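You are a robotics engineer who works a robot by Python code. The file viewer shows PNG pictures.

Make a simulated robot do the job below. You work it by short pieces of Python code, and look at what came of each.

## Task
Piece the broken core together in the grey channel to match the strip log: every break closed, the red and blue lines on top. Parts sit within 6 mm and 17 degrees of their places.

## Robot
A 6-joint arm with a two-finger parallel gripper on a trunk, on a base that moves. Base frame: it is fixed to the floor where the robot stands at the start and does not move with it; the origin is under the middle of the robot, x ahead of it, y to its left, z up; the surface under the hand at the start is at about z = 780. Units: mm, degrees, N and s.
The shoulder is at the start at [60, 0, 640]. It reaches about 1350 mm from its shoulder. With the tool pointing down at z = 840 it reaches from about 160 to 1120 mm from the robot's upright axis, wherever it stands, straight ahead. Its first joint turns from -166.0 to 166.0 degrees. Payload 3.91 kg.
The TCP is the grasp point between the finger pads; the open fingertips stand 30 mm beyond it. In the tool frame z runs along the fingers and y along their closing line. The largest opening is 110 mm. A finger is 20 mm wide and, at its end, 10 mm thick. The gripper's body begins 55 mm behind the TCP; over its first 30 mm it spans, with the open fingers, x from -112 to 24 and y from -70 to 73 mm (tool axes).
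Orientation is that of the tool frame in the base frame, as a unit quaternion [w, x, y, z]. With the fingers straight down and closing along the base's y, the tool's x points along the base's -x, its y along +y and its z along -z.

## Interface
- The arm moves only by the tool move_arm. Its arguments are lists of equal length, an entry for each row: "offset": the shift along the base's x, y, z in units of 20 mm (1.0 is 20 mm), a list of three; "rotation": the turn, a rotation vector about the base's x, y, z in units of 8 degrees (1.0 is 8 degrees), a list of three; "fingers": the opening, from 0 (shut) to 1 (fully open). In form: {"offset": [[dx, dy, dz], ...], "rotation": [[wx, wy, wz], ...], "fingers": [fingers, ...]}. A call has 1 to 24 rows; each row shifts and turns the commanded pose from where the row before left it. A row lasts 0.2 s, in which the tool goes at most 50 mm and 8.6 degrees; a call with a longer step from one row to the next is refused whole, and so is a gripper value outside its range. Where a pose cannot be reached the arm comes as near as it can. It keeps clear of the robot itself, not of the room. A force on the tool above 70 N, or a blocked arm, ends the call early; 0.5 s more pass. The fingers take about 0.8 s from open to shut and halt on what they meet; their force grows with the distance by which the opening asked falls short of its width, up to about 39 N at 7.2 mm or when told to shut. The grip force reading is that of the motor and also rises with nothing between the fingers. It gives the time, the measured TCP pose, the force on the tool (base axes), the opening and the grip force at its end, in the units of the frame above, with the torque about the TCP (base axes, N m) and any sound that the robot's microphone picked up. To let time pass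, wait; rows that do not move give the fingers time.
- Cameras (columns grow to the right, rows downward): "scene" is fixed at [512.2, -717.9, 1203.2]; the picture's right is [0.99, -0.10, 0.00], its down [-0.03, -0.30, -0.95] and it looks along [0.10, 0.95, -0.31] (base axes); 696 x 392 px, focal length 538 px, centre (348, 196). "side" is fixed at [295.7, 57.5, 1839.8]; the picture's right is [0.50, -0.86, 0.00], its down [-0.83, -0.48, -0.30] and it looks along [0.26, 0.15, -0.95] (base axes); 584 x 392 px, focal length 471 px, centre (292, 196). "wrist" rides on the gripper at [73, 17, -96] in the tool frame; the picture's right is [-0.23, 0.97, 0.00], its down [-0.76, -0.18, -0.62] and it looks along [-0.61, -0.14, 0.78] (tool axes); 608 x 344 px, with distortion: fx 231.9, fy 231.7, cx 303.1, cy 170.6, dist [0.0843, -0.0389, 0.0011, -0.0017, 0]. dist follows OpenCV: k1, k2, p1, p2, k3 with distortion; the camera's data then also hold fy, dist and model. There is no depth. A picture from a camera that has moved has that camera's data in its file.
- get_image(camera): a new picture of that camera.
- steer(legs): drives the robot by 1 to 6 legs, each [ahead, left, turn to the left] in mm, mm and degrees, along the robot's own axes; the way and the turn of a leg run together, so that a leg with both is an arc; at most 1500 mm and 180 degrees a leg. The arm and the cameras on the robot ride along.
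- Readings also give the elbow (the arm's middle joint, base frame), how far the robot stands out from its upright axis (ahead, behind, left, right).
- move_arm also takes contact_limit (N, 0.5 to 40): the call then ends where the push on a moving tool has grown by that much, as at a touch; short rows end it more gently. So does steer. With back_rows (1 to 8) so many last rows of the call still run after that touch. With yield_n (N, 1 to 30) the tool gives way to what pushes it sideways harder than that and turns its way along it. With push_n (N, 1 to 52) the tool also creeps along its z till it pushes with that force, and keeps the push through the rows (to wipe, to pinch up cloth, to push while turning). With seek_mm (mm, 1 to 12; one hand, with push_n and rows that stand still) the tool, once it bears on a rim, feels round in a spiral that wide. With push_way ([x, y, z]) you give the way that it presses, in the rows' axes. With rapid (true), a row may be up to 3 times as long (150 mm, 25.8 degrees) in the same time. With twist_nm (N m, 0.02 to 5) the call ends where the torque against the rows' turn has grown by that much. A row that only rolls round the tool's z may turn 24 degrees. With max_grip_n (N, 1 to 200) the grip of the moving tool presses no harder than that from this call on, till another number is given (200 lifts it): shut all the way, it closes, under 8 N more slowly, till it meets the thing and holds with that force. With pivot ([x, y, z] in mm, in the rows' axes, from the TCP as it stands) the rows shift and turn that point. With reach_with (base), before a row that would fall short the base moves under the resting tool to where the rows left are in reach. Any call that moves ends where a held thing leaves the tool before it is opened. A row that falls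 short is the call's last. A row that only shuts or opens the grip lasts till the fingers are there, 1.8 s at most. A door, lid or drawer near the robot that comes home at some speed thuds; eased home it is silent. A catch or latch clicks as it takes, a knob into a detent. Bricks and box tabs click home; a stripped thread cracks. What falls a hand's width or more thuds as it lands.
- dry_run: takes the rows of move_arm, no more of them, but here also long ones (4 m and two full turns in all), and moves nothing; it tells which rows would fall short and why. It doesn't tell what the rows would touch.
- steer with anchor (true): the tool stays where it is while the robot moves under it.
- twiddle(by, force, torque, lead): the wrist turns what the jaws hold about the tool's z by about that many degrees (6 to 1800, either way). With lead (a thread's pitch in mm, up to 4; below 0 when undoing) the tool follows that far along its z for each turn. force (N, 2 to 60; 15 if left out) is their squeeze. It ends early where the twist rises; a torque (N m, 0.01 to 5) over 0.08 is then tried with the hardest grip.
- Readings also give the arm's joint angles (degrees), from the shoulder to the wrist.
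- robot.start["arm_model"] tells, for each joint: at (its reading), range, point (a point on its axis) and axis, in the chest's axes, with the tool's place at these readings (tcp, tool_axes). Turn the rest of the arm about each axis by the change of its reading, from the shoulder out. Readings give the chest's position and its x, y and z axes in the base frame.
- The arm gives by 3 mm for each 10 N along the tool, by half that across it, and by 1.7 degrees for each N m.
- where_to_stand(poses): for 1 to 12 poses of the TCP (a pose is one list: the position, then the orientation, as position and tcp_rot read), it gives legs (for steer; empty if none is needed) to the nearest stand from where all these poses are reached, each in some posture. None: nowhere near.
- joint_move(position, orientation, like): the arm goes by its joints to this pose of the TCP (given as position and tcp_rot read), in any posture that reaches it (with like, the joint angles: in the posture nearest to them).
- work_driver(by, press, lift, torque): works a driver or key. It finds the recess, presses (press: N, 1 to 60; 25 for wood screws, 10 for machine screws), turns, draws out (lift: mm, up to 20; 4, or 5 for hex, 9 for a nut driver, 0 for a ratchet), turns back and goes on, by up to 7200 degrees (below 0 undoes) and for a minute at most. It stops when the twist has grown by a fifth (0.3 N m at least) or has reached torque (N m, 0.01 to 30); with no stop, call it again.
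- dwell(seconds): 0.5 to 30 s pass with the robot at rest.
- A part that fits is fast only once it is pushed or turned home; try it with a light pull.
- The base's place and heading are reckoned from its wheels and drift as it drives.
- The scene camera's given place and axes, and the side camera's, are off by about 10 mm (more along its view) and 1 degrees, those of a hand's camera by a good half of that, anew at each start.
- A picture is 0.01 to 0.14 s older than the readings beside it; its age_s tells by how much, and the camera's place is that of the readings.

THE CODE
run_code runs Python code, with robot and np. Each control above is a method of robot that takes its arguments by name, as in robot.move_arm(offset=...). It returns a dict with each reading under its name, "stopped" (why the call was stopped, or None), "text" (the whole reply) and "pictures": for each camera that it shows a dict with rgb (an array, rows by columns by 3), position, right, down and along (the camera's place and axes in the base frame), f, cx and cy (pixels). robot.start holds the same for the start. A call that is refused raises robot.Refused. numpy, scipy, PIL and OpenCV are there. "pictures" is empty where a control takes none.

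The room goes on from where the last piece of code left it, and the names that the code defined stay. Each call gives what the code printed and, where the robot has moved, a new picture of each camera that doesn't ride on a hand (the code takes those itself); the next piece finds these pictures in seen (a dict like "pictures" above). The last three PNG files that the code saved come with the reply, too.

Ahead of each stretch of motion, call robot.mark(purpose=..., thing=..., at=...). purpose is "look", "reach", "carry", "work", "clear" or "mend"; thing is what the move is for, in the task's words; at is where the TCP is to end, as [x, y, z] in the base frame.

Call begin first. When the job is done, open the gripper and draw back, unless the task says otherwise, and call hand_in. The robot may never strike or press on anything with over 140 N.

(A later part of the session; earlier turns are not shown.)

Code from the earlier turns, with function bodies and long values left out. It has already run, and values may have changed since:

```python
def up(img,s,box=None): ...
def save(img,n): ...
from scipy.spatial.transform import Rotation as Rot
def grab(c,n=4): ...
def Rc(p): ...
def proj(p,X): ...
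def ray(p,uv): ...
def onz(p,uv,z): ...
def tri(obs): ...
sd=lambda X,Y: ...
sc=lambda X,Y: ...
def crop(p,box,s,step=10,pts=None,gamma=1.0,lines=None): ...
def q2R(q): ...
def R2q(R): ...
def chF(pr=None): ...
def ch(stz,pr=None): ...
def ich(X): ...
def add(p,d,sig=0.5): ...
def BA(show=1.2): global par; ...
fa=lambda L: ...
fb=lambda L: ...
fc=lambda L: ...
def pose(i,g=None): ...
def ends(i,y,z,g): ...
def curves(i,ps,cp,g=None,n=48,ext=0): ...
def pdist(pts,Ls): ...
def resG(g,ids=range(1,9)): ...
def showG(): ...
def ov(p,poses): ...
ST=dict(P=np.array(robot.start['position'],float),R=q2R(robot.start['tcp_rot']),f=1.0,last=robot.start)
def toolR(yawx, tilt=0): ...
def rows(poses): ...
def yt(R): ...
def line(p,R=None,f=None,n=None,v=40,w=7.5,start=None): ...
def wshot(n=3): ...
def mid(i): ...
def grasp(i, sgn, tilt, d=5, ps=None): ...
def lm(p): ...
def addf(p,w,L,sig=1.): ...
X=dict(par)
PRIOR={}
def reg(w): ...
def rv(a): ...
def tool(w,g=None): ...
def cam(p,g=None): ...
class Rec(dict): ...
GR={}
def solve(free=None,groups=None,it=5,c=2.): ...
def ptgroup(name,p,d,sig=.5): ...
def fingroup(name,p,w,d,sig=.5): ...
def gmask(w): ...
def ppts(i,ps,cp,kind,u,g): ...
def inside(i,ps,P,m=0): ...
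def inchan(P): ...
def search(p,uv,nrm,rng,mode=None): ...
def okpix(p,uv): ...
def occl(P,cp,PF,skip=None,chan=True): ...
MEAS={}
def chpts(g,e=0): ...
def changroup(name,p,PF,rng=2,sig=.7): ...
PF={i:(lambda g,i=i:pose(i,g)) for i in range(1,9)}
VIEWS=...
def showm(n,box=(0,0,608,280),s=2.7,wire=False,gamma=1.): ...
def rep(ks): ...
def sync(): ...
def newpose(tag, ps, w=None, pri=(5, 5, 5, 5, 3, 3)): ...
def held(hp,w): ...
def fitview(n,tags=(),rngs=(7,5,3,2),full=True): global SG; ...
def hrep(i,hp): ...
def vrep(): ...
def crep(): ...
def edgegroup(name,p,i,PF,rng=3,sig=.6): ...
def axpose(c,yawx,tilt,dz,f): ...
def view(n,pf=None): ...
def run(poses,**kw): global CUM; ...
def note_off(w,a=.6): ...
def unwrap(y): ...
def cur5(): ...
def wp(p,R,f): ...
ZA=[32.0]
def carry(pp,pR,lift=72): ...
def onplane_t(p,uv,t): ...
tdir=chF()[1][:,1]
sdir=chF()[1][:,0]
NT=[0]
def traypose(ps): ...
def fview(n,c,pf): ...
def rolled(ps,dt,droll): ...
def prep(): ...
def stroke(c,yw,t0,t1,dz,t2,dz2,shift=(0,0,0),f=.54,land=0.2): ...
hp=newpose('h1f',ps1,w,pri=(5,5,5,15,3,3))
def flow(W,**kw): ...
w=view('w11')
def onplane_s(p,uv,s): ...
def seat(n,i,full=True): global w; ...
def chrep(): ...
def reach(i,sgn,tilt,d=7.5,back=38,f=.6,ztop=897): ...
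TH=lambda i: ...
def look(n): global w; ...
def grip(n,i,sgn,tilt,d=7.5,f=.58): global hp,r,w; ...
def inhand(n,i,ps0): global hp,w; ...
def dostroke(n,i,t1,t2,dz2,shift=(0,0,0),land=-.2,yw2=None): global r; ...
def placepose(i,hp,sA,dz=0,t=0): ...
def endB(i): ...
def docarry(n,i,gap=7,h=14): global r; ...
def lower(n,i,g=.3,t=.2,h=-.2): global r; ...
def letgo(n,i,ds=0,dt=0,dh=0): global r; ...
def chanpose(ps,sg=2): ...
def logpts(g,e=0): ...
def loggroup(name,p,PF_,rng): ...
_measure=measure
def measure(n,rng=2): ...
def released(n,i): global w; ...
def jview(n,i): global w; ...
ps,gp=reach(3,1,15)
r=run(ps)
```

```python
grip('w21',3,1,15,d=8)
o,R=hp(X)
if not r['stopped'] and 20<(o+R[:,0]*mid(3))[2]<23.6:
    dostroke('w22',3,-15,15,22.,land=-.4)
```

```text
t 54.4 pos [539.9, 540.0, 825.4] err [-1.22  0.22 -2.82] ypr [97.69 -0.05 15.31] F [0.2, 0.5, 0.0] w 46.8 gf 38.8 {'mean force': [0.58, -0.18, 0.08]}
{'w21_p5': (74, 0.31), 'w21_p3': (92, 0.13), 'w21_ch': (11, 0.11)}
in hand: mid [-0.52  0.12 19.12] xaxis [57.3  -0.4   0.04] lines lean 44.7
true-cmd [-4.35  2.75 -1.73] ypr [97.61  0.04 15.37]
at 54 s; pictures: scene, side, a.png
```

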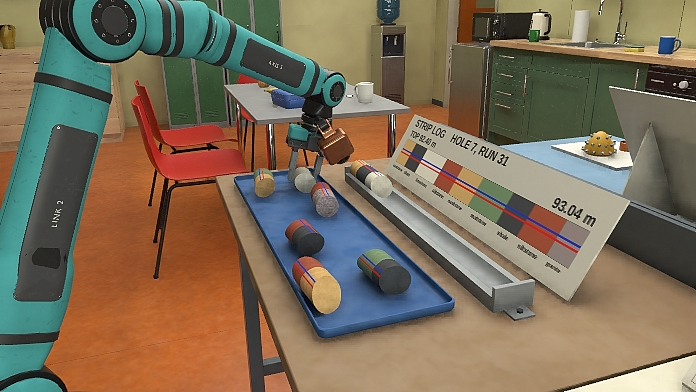

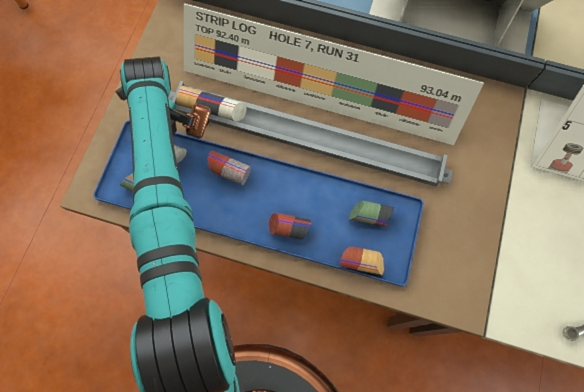

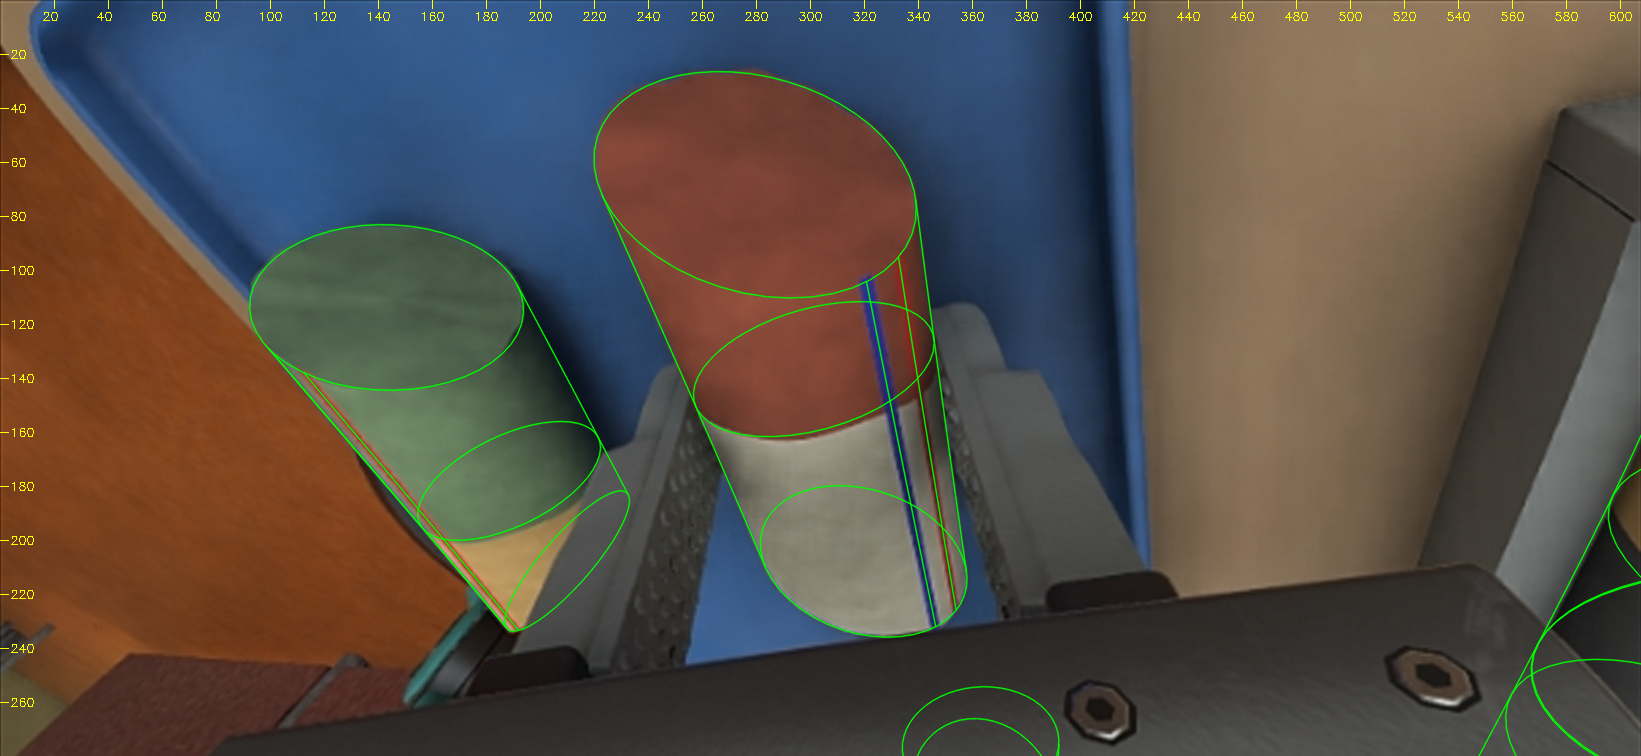

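```python
def dostroke(n,i,t1,t2,dz2,shift=(0,0,0),land=0.,f=.53,dyaw=0):
    global r,w
    shift=np.array(shift,float)
    o,R=hp(X); dz=(o+R[:,0]*mid(i))[2]; e=yt(ST['R']); yw=unwrap(e[0]); t0=e[2]
    c=ST['P']+ST['R'][:,2]*dz; c2=c+shift; m=int(np.ceil(np.hypot(t1-t0,dyaw)/8.0))
    robot.mark(purpose='work',thing=TH(i)+': roll its lines toward the top',at=axpose(c2,yw+dyaw,t1,dz,0)[0].tolist())
    ps=[axpose(c+[0,0,3],yw,t0,dz,0)]+[axpose(c+shift*k/m+[0,0,5 if k<m else 2.5],yw+dyaw*k/m,t0+(t1-t0)*k/m,dz,0) for k in range(1,m+1)]
    yw+=dyaw
    r=run(ps+[axpose(c2+[0,0,land],yw,t1,dz,0)]*3)
    if r['stopped']: return
    w=view(n+'a'); VIEWS[n+'a'][1][i]=held(hp,w); fitview(n+'a',[],rngs=(4,3,2),full=False); note_off(w,1)
    o,R=held(hp,w)(X); c=o+R[:,0]*mid(i); up_=c[2]-X['zc']; fz=r['mean force'][2]; print('above tray %.1f, Fz %.1f'%(up_,fz))
    ps=[]
    p=ST['P'].copy()
    if fz<-2.2 and up_>.4: p[2]-=up_+.5; ps+=[(p,ST['R'],0)]*2
    c[2]=X['zc']; ps1=(o-[0,0,up_],R); m=int(np.ceil(abs(t2-t1)/8.0)); c=c+[0,0,min(0,fz)*.2]
    robot.mark(purpose='reach',thing=TH(i)+', nearer to its lines',at=axpose(c,yw,t2,dz2,0)[0].tolist())
    ps+=[(p,ST['R'],f)]+[axpose(c+[0,0,1.5*(k<m)],yw,t1+(t2-t1)*k/m,dz2,f) for k in range(1,m+1)]
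    r=run(ps)
    PF[i]=traypose(ps1); w=view(n+'b'); fitview(n+'b',[PF[i].tag],rngs=(6,4,3,2),full=False); note_off(w,1)
    return shut(n,i,dz2)
def shut(n,i,dz2):
    global r
    ps1=PF[i](X); o,R=ps1; T,Rt=tool(w); m=(o+R[:,0]*mid(i)-T)@Rt; print('open: piece in tool',m,'lean %.1f'%np.degrees(np.arctan2((Rt.T@R)[1,2],-(Rt.T@R)[2,2])))
    if abs(m[1])>5 or abs(m[2]-dz2)>5: save(showm(list(VIEWS)[-1],wire=True),'a.png'); print('NOT SHUT'); return False
    ps=[]; p=ST['P']
    if abs(m[2]-dz2)>.8 or abs(m[1])>2: p=p+Rt@np.array([0,m[1]*.8,m[2]-dz2]); ps=[(p,ST['R'],ST['f'])]
    PF.pop(i); r=run(ps+[(p,ST['R'],0)]); inhand(n,i,ps1); return True
dostroke('w22',3,-15,15,22.)
```

```text
t 56.1 pos [531.0, 536.5, 827.5] err [ 1.02 -2.42  2.1 ] ypr [ 98.     0.04 -14.49] F [-0.5, -0.6, -3.8] w 46.8 gf 39.1 {'mean force': [-0.12, 0.53, -3.88]}
{'w22a_p5': (63, 0.3), 'w22a_p1': (37, 0.32), 'w22a_p2': (21, 0.35), 'w22a_p3': (92, 0.19), 'w22a_ch': (36, 0.15)}
true-cmd [-4.18  1.55  0.12] ypr [ 97.87   0.11 -14.58]
above tray 1.8, Fz -3.9
t 58.4 pos [540.9, 538.4, 829.0] err [ 0.16 -0.22  1.54] ypr [97.74 -0.2  14.97] F [0.4, 0.2, 0.7] w 57.8 gf 0.0 {}
{'w22b_p5': (73, 0.37), 'w22b_p3': (109, 0.16), 'w22b_ch': (11, 0.16)}
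true-cmd [-4.43  1.68  0.73] ypr [97.63 -0.13 15.05]
open: piece in tool [-0.2  -0.24 21.9 ] lean 15.0
t 59.4 pos [541.2, 538.4, 829.1] err [ 0.72 -0.36  1.03] ypr [97.66 -0.21 15.3 ] F [-2.0, -0.3, 1.6] w 46.7 gf 39.1 {'mean force': [-0.76, -0.01, 0.46]}
{'w22_p5': (75, 0.29), 'w22_p3': (100, 0.15), 'w22_ch': (11, 0.16)}
in hand: mid [-0.13  0.11 21.76] xaxis [57.3  -0.53  0.24] lines lean 15.0
true-cmd [-3.81  1.49  0.83] ypr [97.64 -0.14 15.32]
at 59 s; pictures: scene, side, a.png
```

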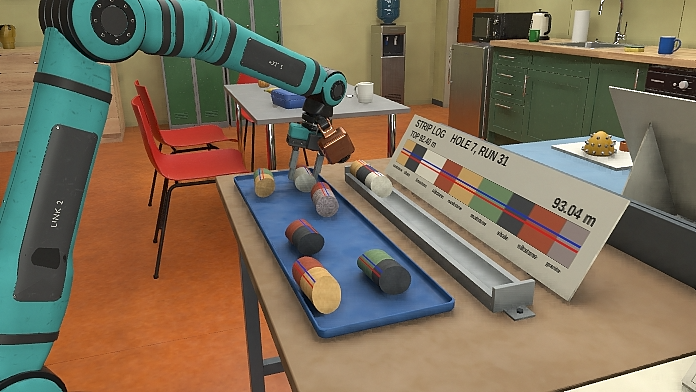

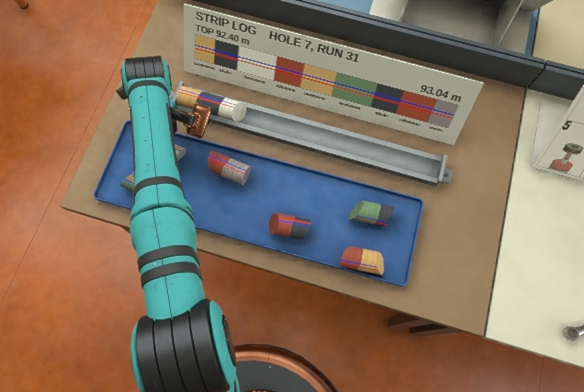

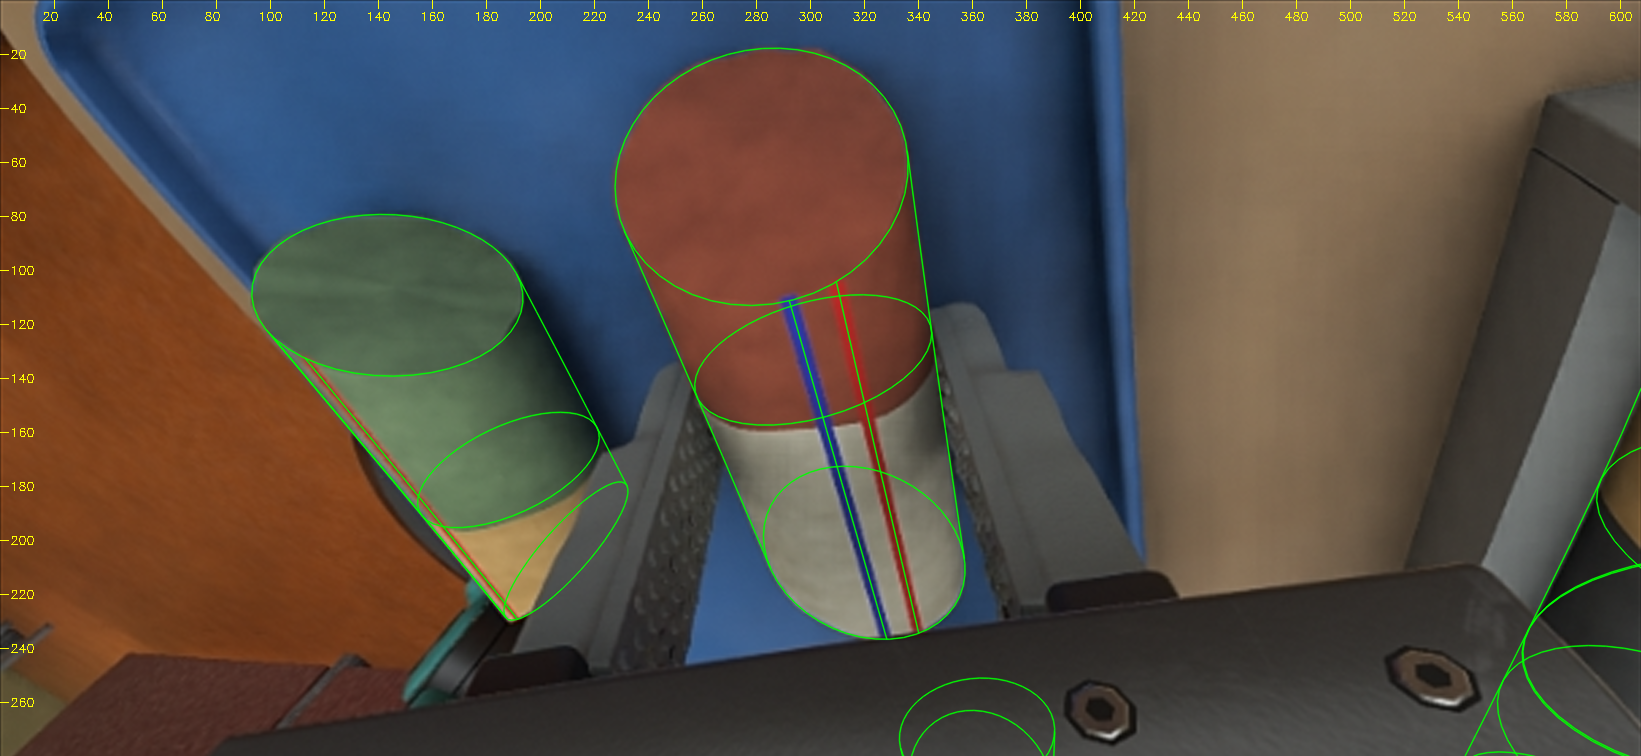

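```python
dostroke('w23',3,0,15,22.3,land=-.7)
```

```text
t 60.9 pos [535.7, 537.1, 827.3] err [ 0.17 -0.68 -0.91] ypr [97.7  -0.26  0.23] F [0.6, -0.9, -1.5] w 46.7 gf 39.1 {'mean force': [-0.5, 0.23, -0.7]}
{'w23a_p5': (79, 0.53), 'w23a_p1': (3, 0.26), 'w23a_p2': (6, 0.04), 'w23a_p3': (95, 0.14), 'w23a_ch': (20, 0.11)}
true-cmd [-2.82  1.22  1.58] ypr [97.58 -0.07  0.3 ]
above tray 0.1, Fz -0.7
t 62.6 pos [541.8, 538.8, 828.9] err [-0.44  0.59  0.39] ypr [97.55 -0.42 15.04] F [0.3, 0.0, -0.1] w 57.5 gf 0.0 {}
{'w23b_p5': (77, 0.33), 'w23b_p3': (107, 0.15), 'w23b_ch': (11, 0.1)}
true-cmd [-3.55  1.77  1.15] ypr [97.54 -0.29 15.12]
open: piece in tool [-0.81  0.22 21.66] lean -0.0
t 63.6 pos [541.7, 538.7, 828.9] err [ 0.19 -0.06  0.82] ypr [97.56 -0.35 15.12] F [1.1, 0.1, 0.7] w 46.8 gf 38.9 {'mean force': [0.46, -0.02, 0.36]}
{'w23_p5': (77, 0.33), 'w23_p3': (95, 0.2), 'w23_ch': (11, 0.13)}
in hand: mid [-0.62  0.14 21.36] xaxis [57.3  -0.55  0.47] lines lean -0.1
true-cmd [-3.57  1.61  1.06] ypr [97.52 -0.29 15.14]
at 64 s; pictures: scene, side, a.png
```

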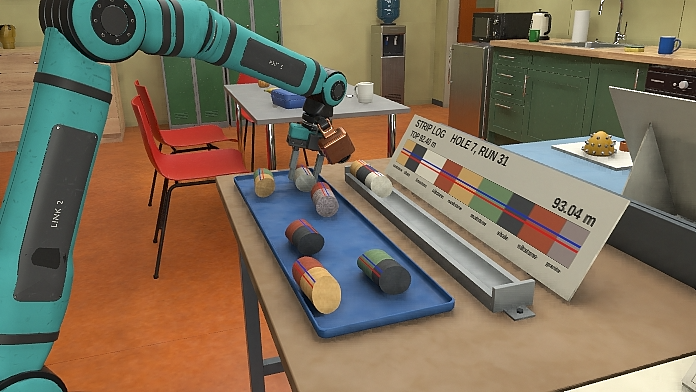

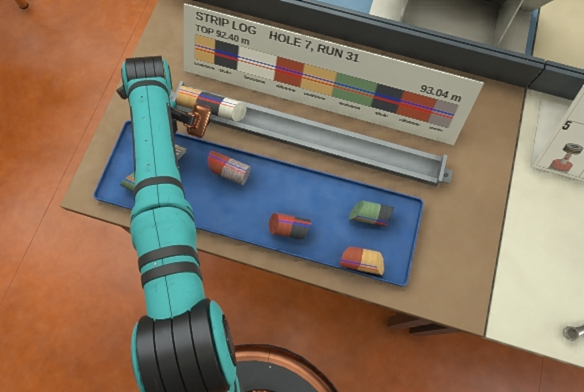

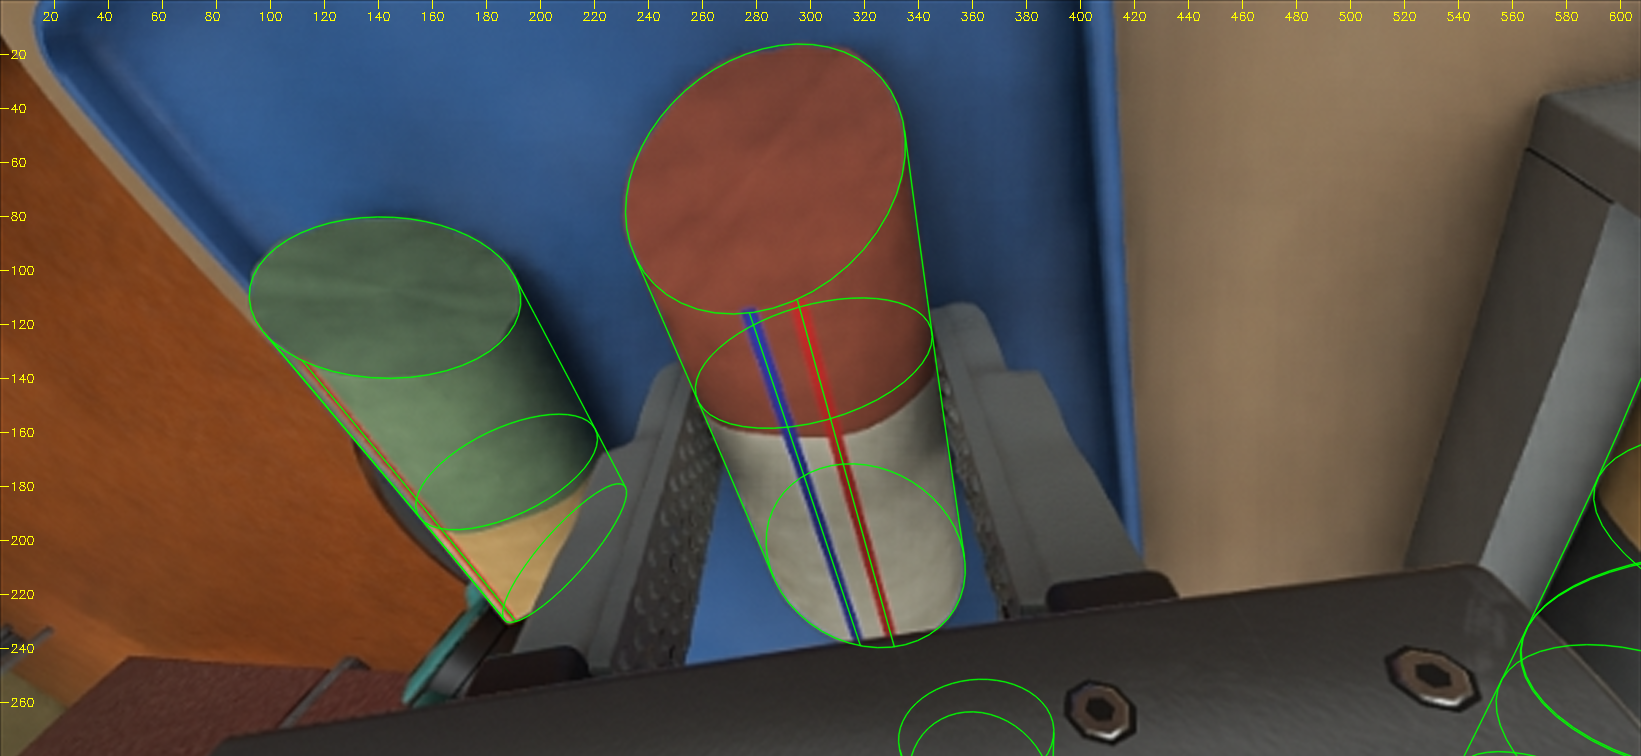

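```python
ZA[0]=X['za']
docarry('w24',3)
```

```text
24
t 68.9 pos [727.4, 378.7, 844.4] err [ 3.4   0.07 -1.74] ypr [-77.34  -0.2    0.3 ] F [0.3, 0.4, -4.1] w 46.8 gf 39.1 {}
{'w24_p5': (14, 0.3), 'w24_p8': (69, 0.19), 'w24_p2': (8, 0.74), 'w24_p3': (100, 0.27), 'w24_ch': (8, 0.18), 'w24_log': (8, 0.48)}
true-cmd [-0.87  2.22 -0.54] ypr [-77.46  -0.24   0.21]
A [161.95   2.75  44.04] B [252.27   2.88  43.67] roll 0.1 [0.01, -0.01, 0.0]
in hand: mid [-0.67  0.16 21.37] xaxis [57.3  -0.55  0.48] lines lean -0.1
prev B 155.0098552249658
at 69 s; pictures: scene, side, a.png
```

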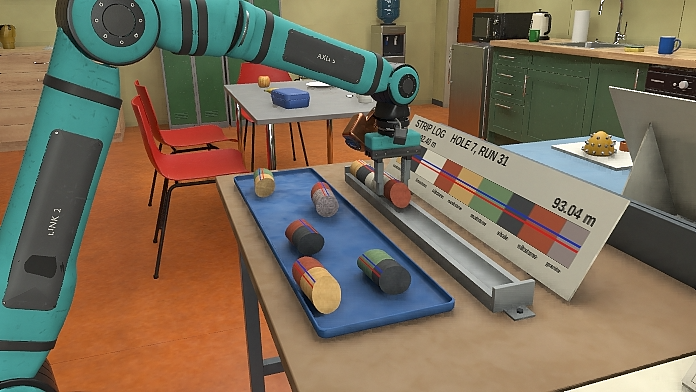

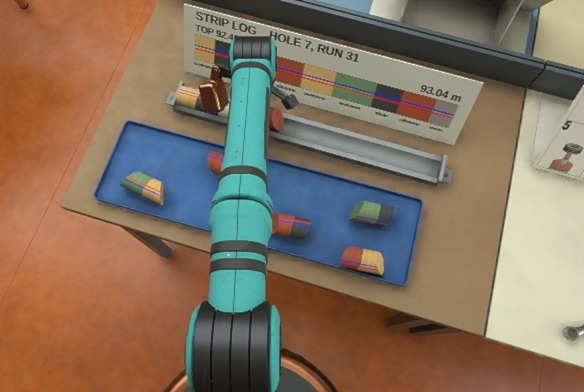

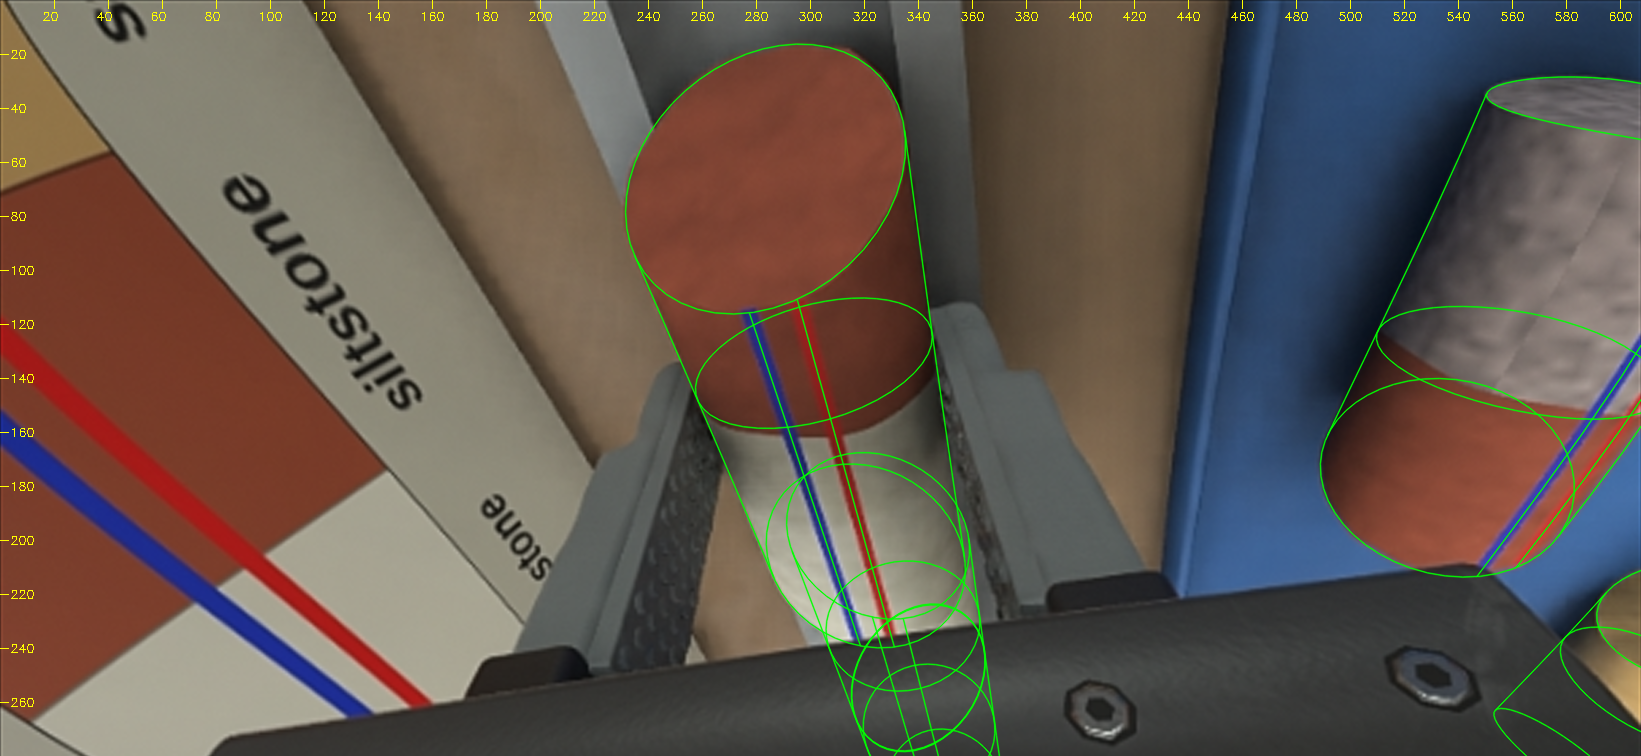

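```python
def placepose(i,hp,sA,dz=0,t=0):
    o,R=hp(X); sg=np.sign(R[0,0]); lean=np.degrees(np.arctan2(R[1,2],-R[2,2]))
    m=o+R[:,0]*mid(i); half=(X[f'a{i}']+X[f'b{i}'])/2; lim=max(0,np.degrees((m[2]-21.7)/35))
    Rt=toolR(X['yaw']+(0 if sg>0 else 180)+.7*np.degrees(R[1,0]/R[0,0]),-np.clip(lean,-lim,lim))
    return ch([sA+half,t,ZA[0]+dz])-Rt@m,Rt
lower('w25',3,g=0.,t=.5,h=.3)
S=dict(grab('side'),name='side'); S2_=dict(grab('scene'),name='scene')
save(np.hstack([crop(S2_,(345,150,425,215),10),crop(S,(170,75,250,140),10)]),'b.png')
```

```text
t 70.6 pos [722.0, 385.3, 833.0] err [-1.05 -0.13  0.64] ypr [-77.5   -0.23  -0.11] F [4.5, -0.3, -1.6] w 46.8 gf 38.8 {'mean force': [3.77, -0.37, -2.01]}
{'w25_p5': (10, 0.49), 'w25_p8': (56, 0.18), 'w25_p2': (8, 0.33), 'w25_p3': (95, 0.27), 'w25_ch': (18, 0.11), 'w25_log': (4, 0.19)}
true-cmd [-2.2   1.57  0.74] ypr [-77.37  -0.25  -0.13]
A [155.45  -1.18  33.16] B [245.81  -0.92  32.74] prev B 155.02 gap 0.43 F stz [ 1.21  3.59 -2.01] [-0.04, -0.11, -0.02]
at 71 s; pictures: scene, side, a.png, b.png
```

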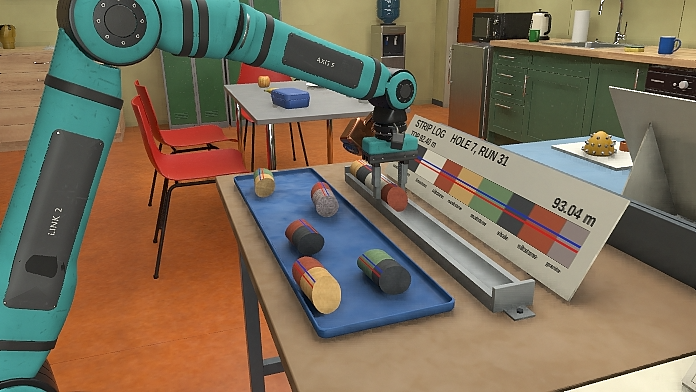

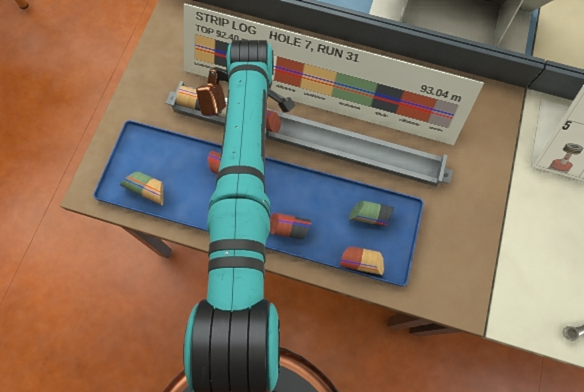

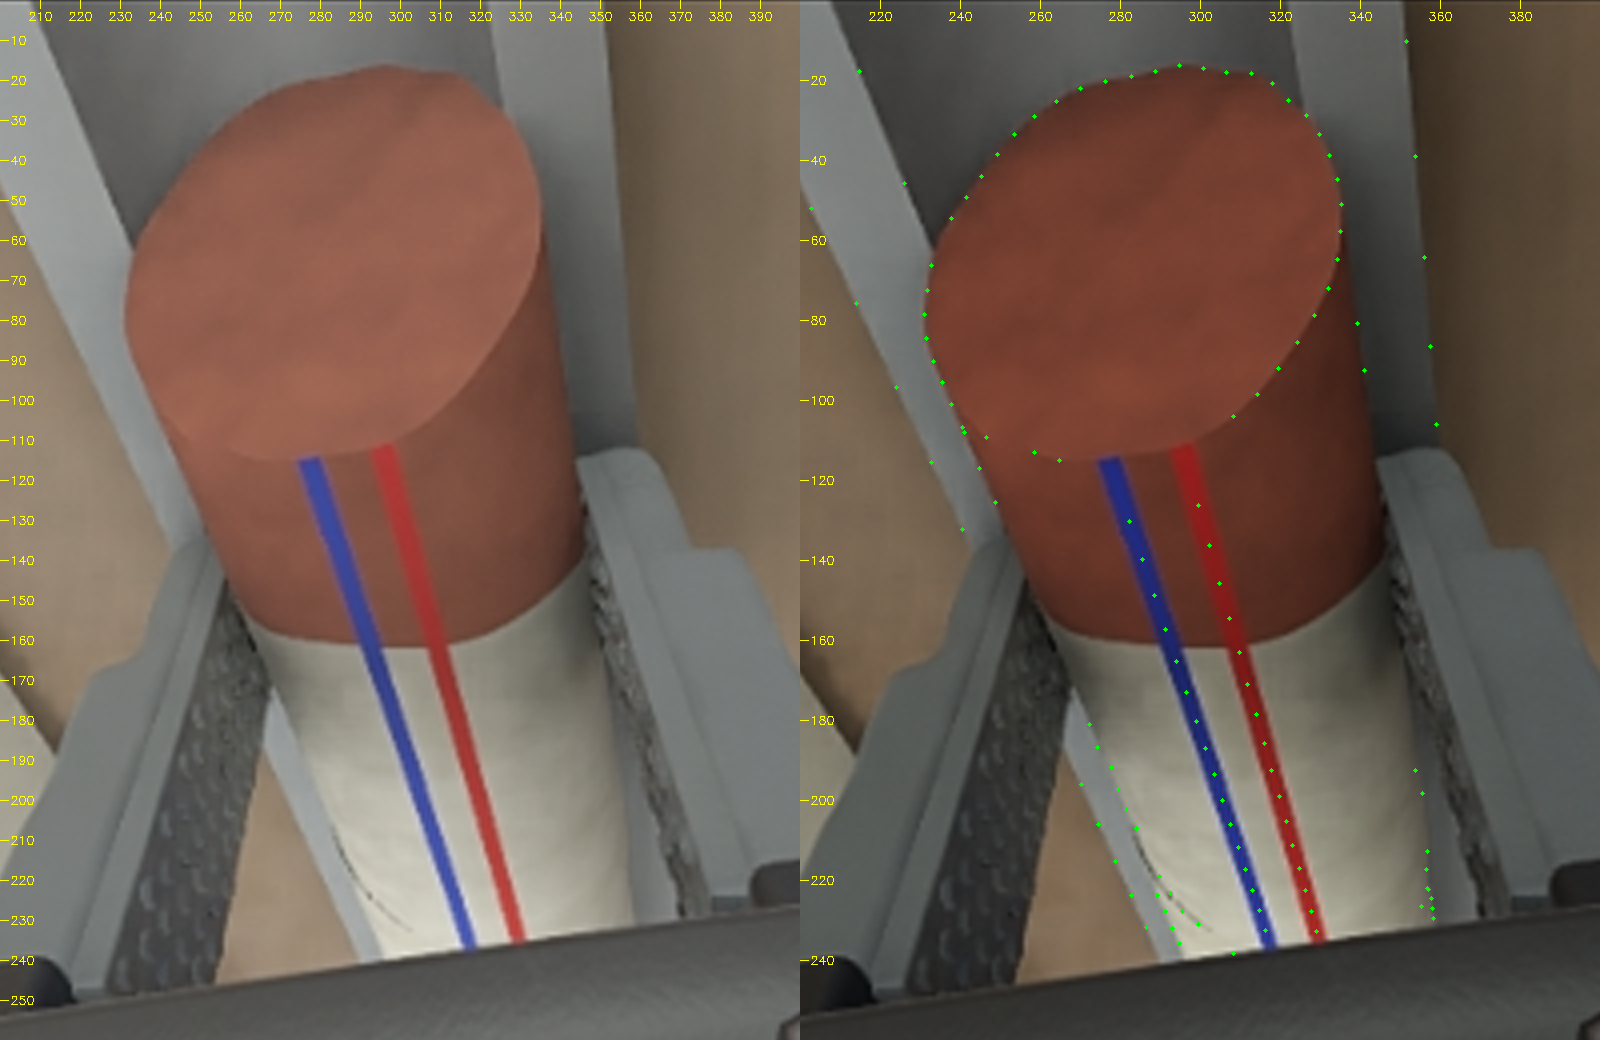

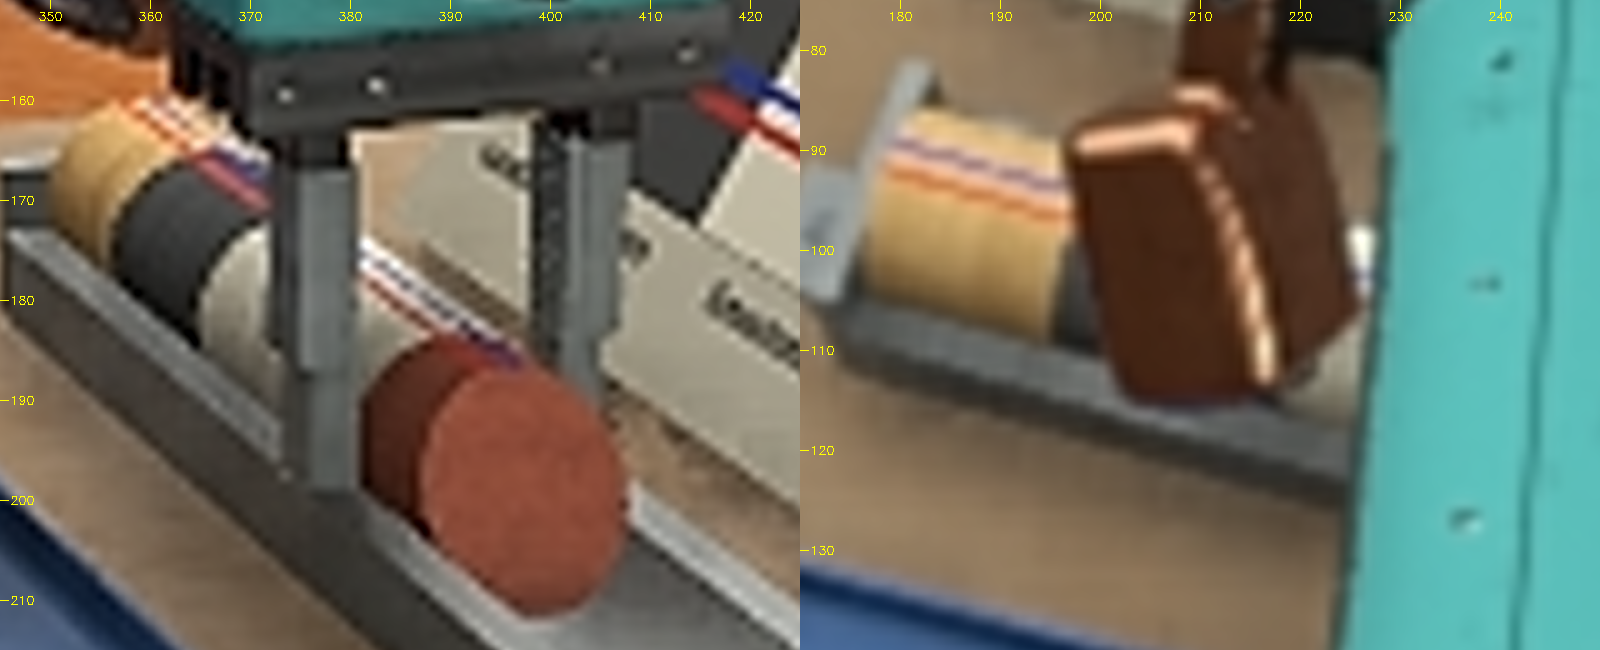

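```python
letgo('w26',3,-.6,2.0,-.9)
```

```text
t 71.1 pos [722.2, 386.0, 833.0] err [-1.34  0.18  0.26] ypr [-77.5   -0.23  -0.11] F [-0.7, -0.9, 0.3] w 46.8 gf 39.0 {}
t 72.1 pos [722.0, 385.8, 833.1] err [-1.54 -0.02  0.36] ypr [-77.41  -0.22  -0.27] F [-0.2, -0.3, 1.6] w 61.6 gf 0.0 {'mean force': [0.16, -0.46, -0.83]}
{'w26_p5': (10, 0.31), 'w26_p8': (55, 0.23), 'w26_p2': (11, 0.59), 'w26_p3': (107, 0.37), 'w26_ch': (25, 0.14), 'w26_log': (4, 0.13)}
true-cmd [-3.86  1.2   1.07] ypr [-77.33  -0.23  -0.39]
1 A [ 4.14  0.   31.43] B [85.7   0.   31.43] roll -0.9 gap 4.14
2 A [85.27  0.   31.43] B [155.03  -0.    31.43] roll -0.9 gap -0.44
3 A [154.64  -0.    31.43] B [245.06  -0.    31.43] roll -1.0 gap -0.39
at 72 s; pictures: scene, side, a.png
```

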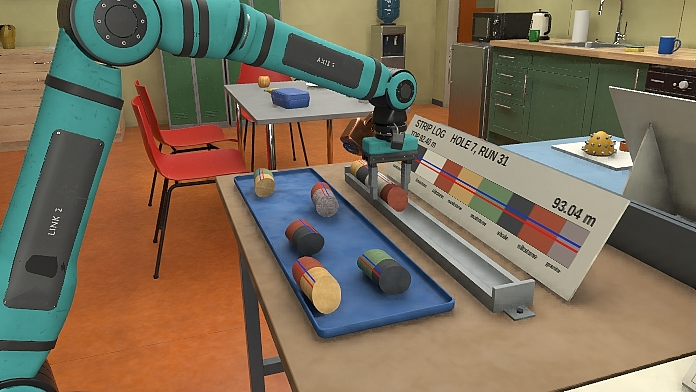

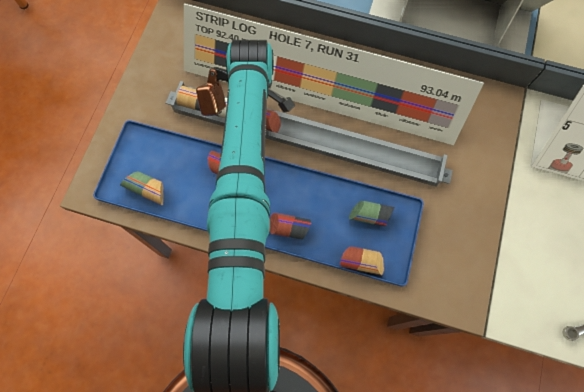

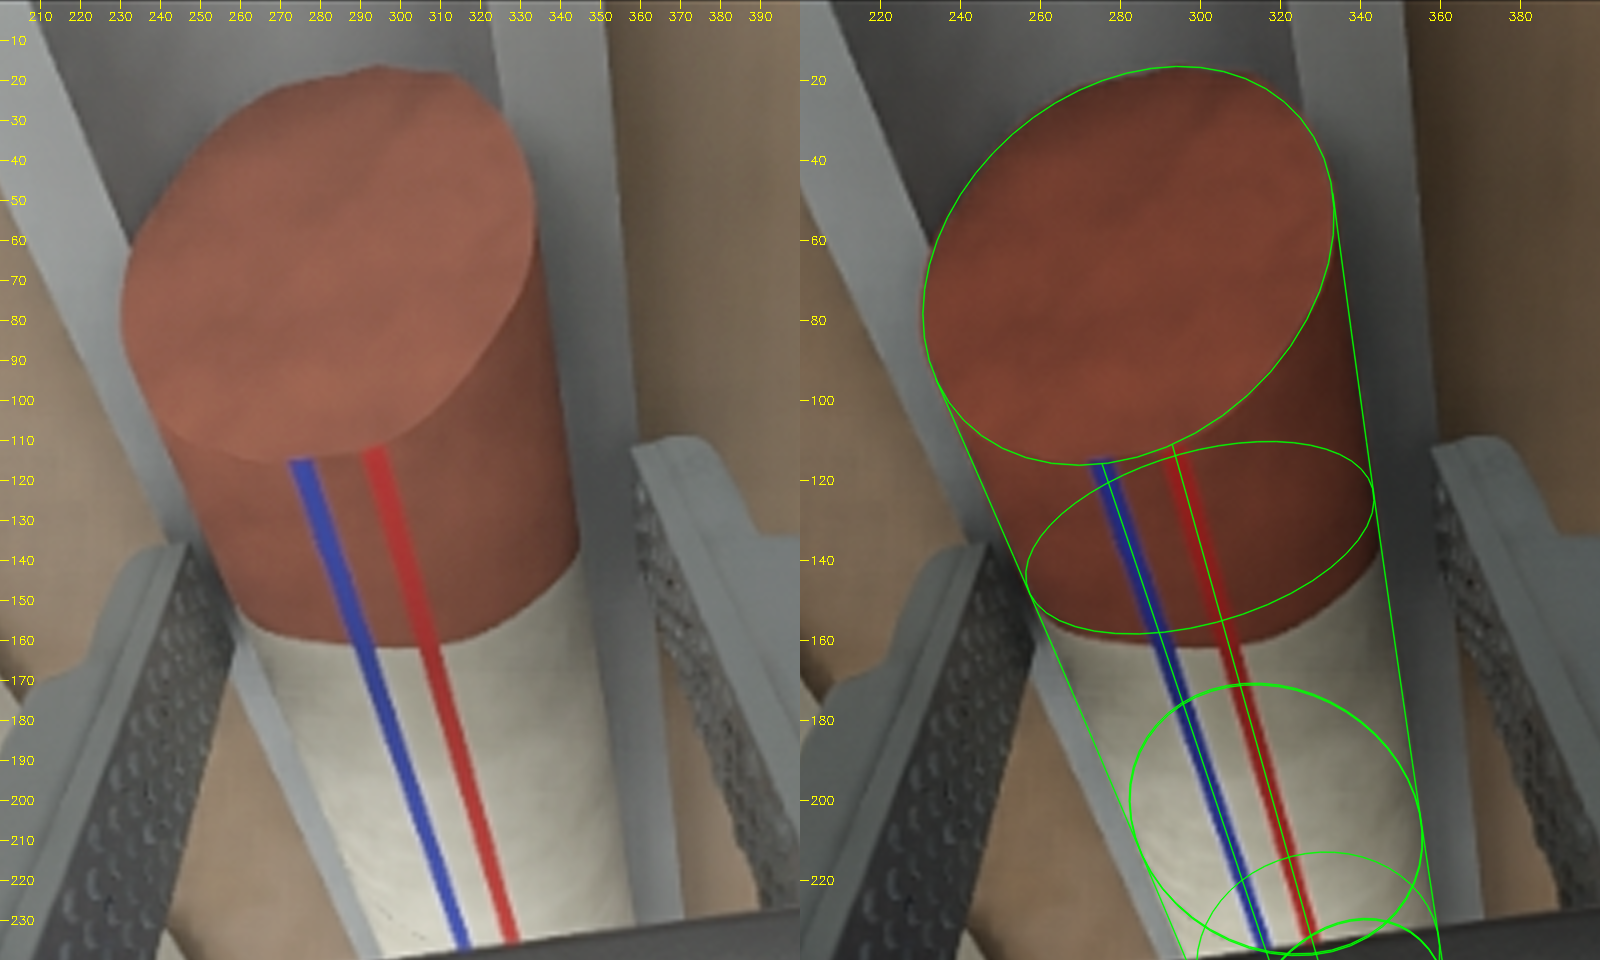

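```python
ps,gp=reach(4,1,0,d=7,back=30)
robot.mark(purpose='reach',thing=TH(4),at=gp.tolist())
r=run(ps); look('w27'); save(showm('w27',wire=True),'a.png'); prep()
fview('sd27','side',{i:PF[i] for i in (1,2,3,5,8)}); save(showm('sd27',(160,60,320,150),10,wire=True),'b.png')
```

```text
t 75.8 pos [543.6, 4.2, 861.6] err [0.54 0.15 1.56] ypr [-71.36   0.12  -0.23] F [0.3, -1.0, 0.1] w 65.9 gf 0.1 {}
{'w27_p4': (121, 0.19), 'w27_p6': (106, 0.27), 'w27_p7': (9, 0.34), 'w27_ch': (43, 0.11), 'w27_log': (2, 0.12)}
true-cmd [-2.79  1.75  2.51] ypr [-71.27   0.13  -0.23]
4 mid [ 532.1  -260.71   27.65] ypr [-71.22   0.    44.98] len 74.3
5 mid [  10.96 -241.95   27.65] ypr [ 95.2    0.   -15.01] len 84.3
6 mid [ 526.64 -151.05   27.65] ypr [-71.86   0.    60.29] len 77.5
7 mid [ 355.2  -235.53   27.65] ypr [108.88   0.    15.46] len 74.3
8 mid [ 181.42 -144.7    27.65] ypr [-83.95   0.     0.  ] len 83.4
1 mid [44.93 -0.   31.43] ypr [-76.99   0.    -0.87] len 81.6
2 mid [120.16   0.    31.43] ypr [-76.99   0.    -0.94] len 69.8
3 mid [199.88   0.    31.43] ypr [-76.99   0.    -0.99] len 90.5
at 76 s; pictures: scene, side, a.png, b.png
```

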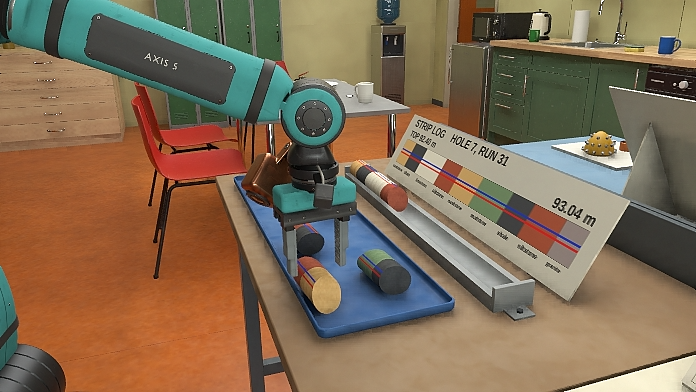

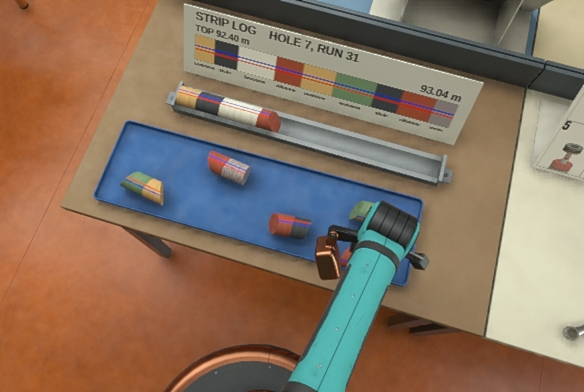

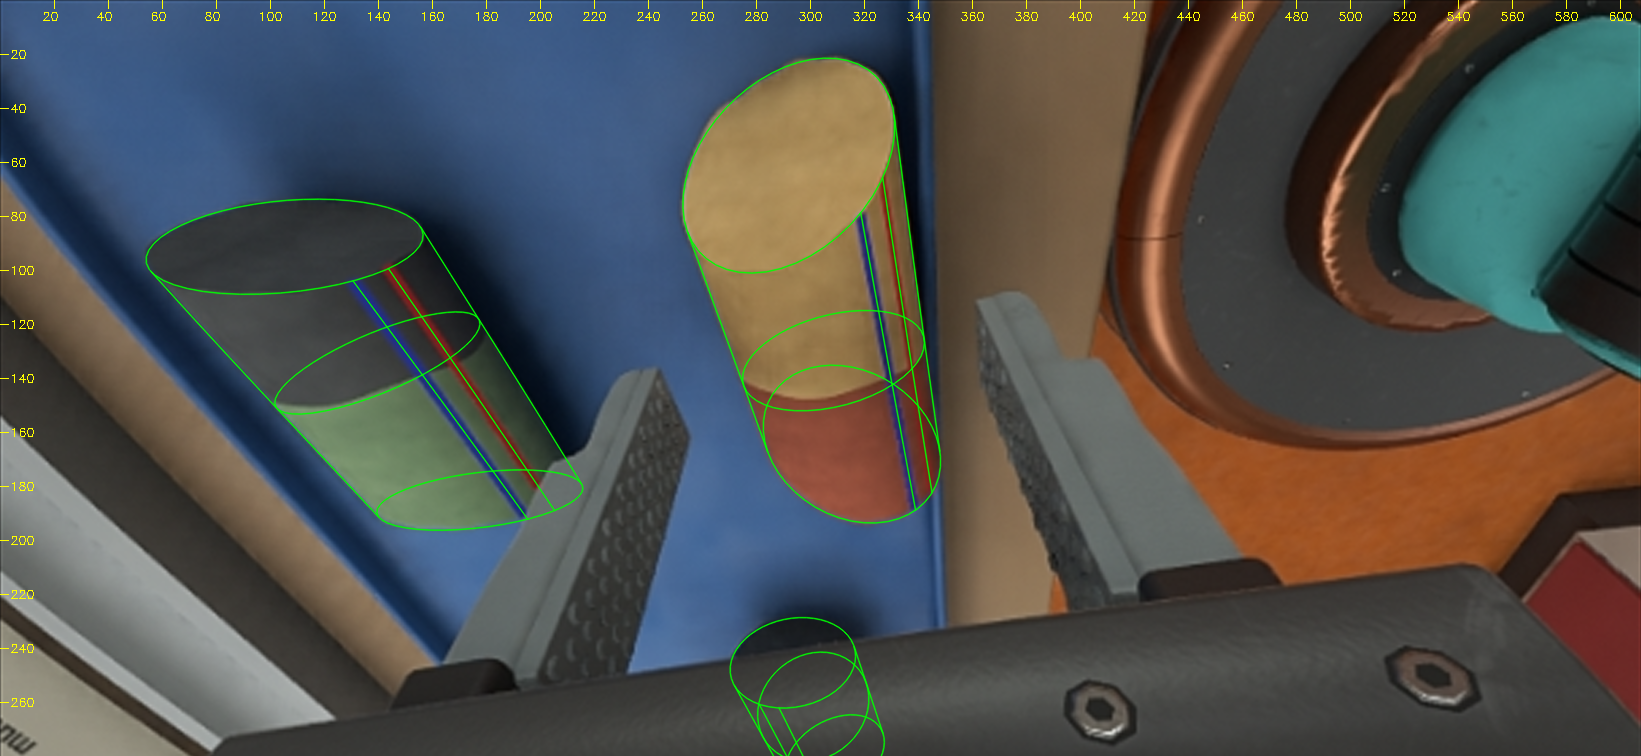

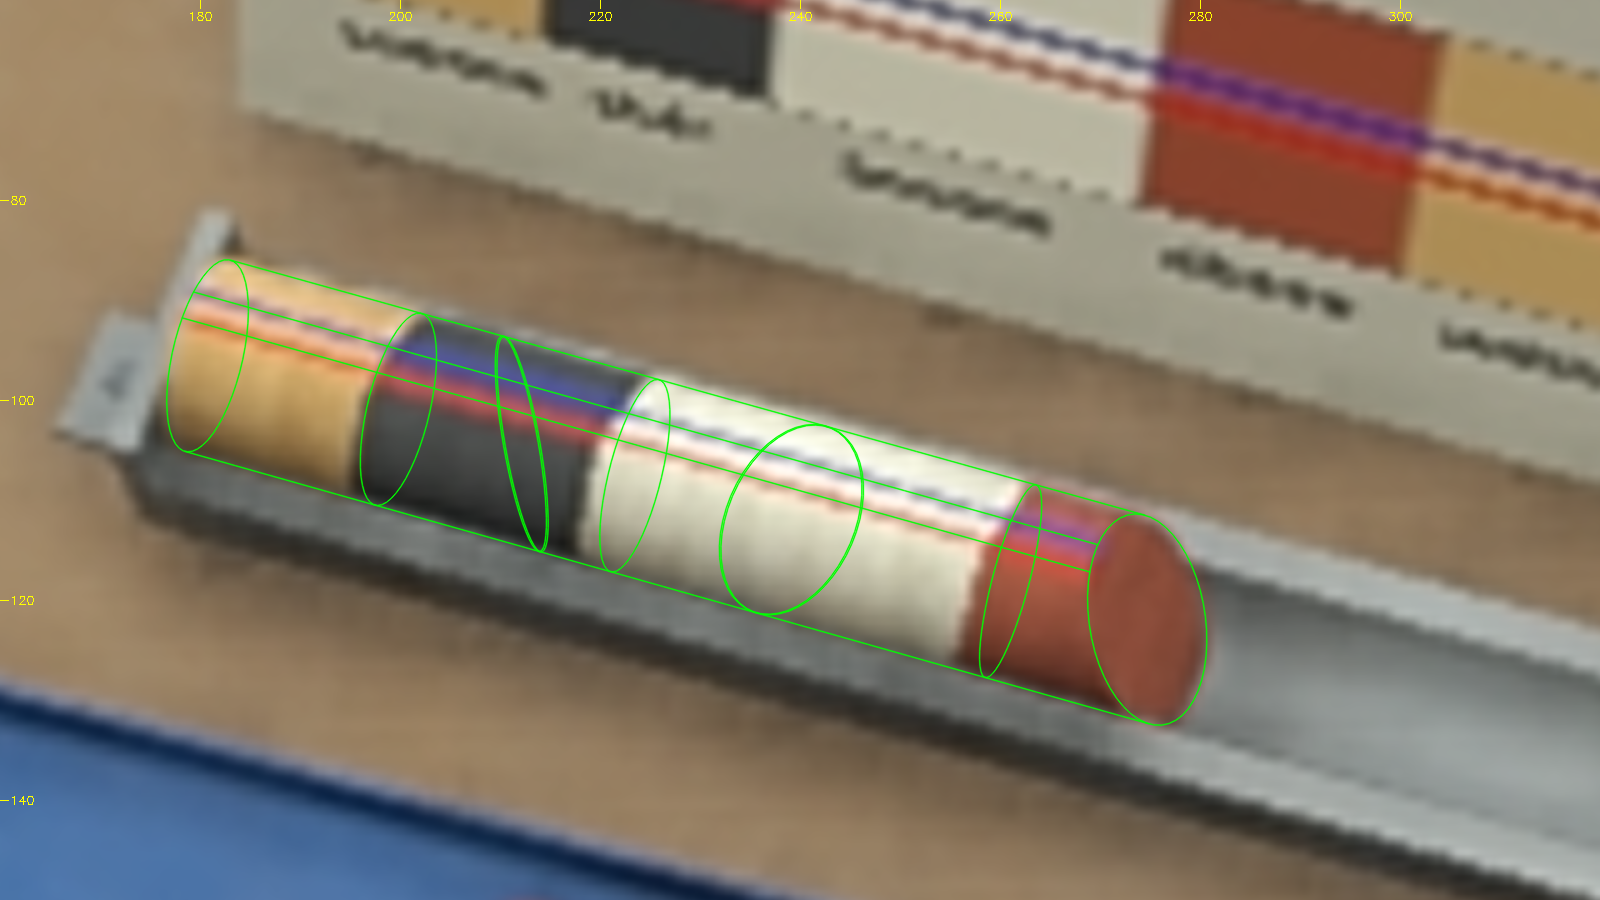

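```python
def grip(n,i,sgn,tilt,d=7.5,f=.56):
    global w,r
    gp,gR=grasp(i,sgn,tilt,d-1.,PF[i](X))
    r=run([(gp-gR[:,2]*h,gR,f) for h in (20,9,2,0)])
    w=view(n+'b'); fitview(n+'b',[],rngs=(4,3,2),full=False); note_off(w,1)
    return shut(n,i,30-d)
grip('w28',4,1,0,d=7.6)
```

```text
t 76.9 pos [542.6, 3.0, 826.8] err [-0.44 -0.93 -3.65] ypr [-71.36   0.05  -0.32] F [0.5, -0.4, -0.7] w 61.8 gf 0.0 {}
{'w28b_p4': (113, 0.22), 'w28b_p6': (99, 0.18), 'w28b_ch': (24, 0.13)}
true-cmd [-2.33  1.95 -0.73] ypr [-71.28  -0.03  -0.26]
open: piece in tool [ 0.07  0.35 20.48] lean 45.2
t 78.7 pos [544.1, 5.2, 829.2] err [ 0.93  1.14 -0.25] ypr [-71.36   0.21  -0.29] F [0.0, -0.1, -0.6] w 46.6 gf 38.8 {}
{'w28_p6': (105, 0.11), 'w28_p4': (97, 0.19), 'w28_ch': (26, 0.08)}
in hand: mid [ 0.19  0.22 21.41] xaxis [57.3  -0.04 -0.23] lines lean 45.1
true-cmd [-1.69  2.26 -1.01] ypr [-71.32   0.08  -0.37]
at 79 s; pictures: scene, side, a.png
```

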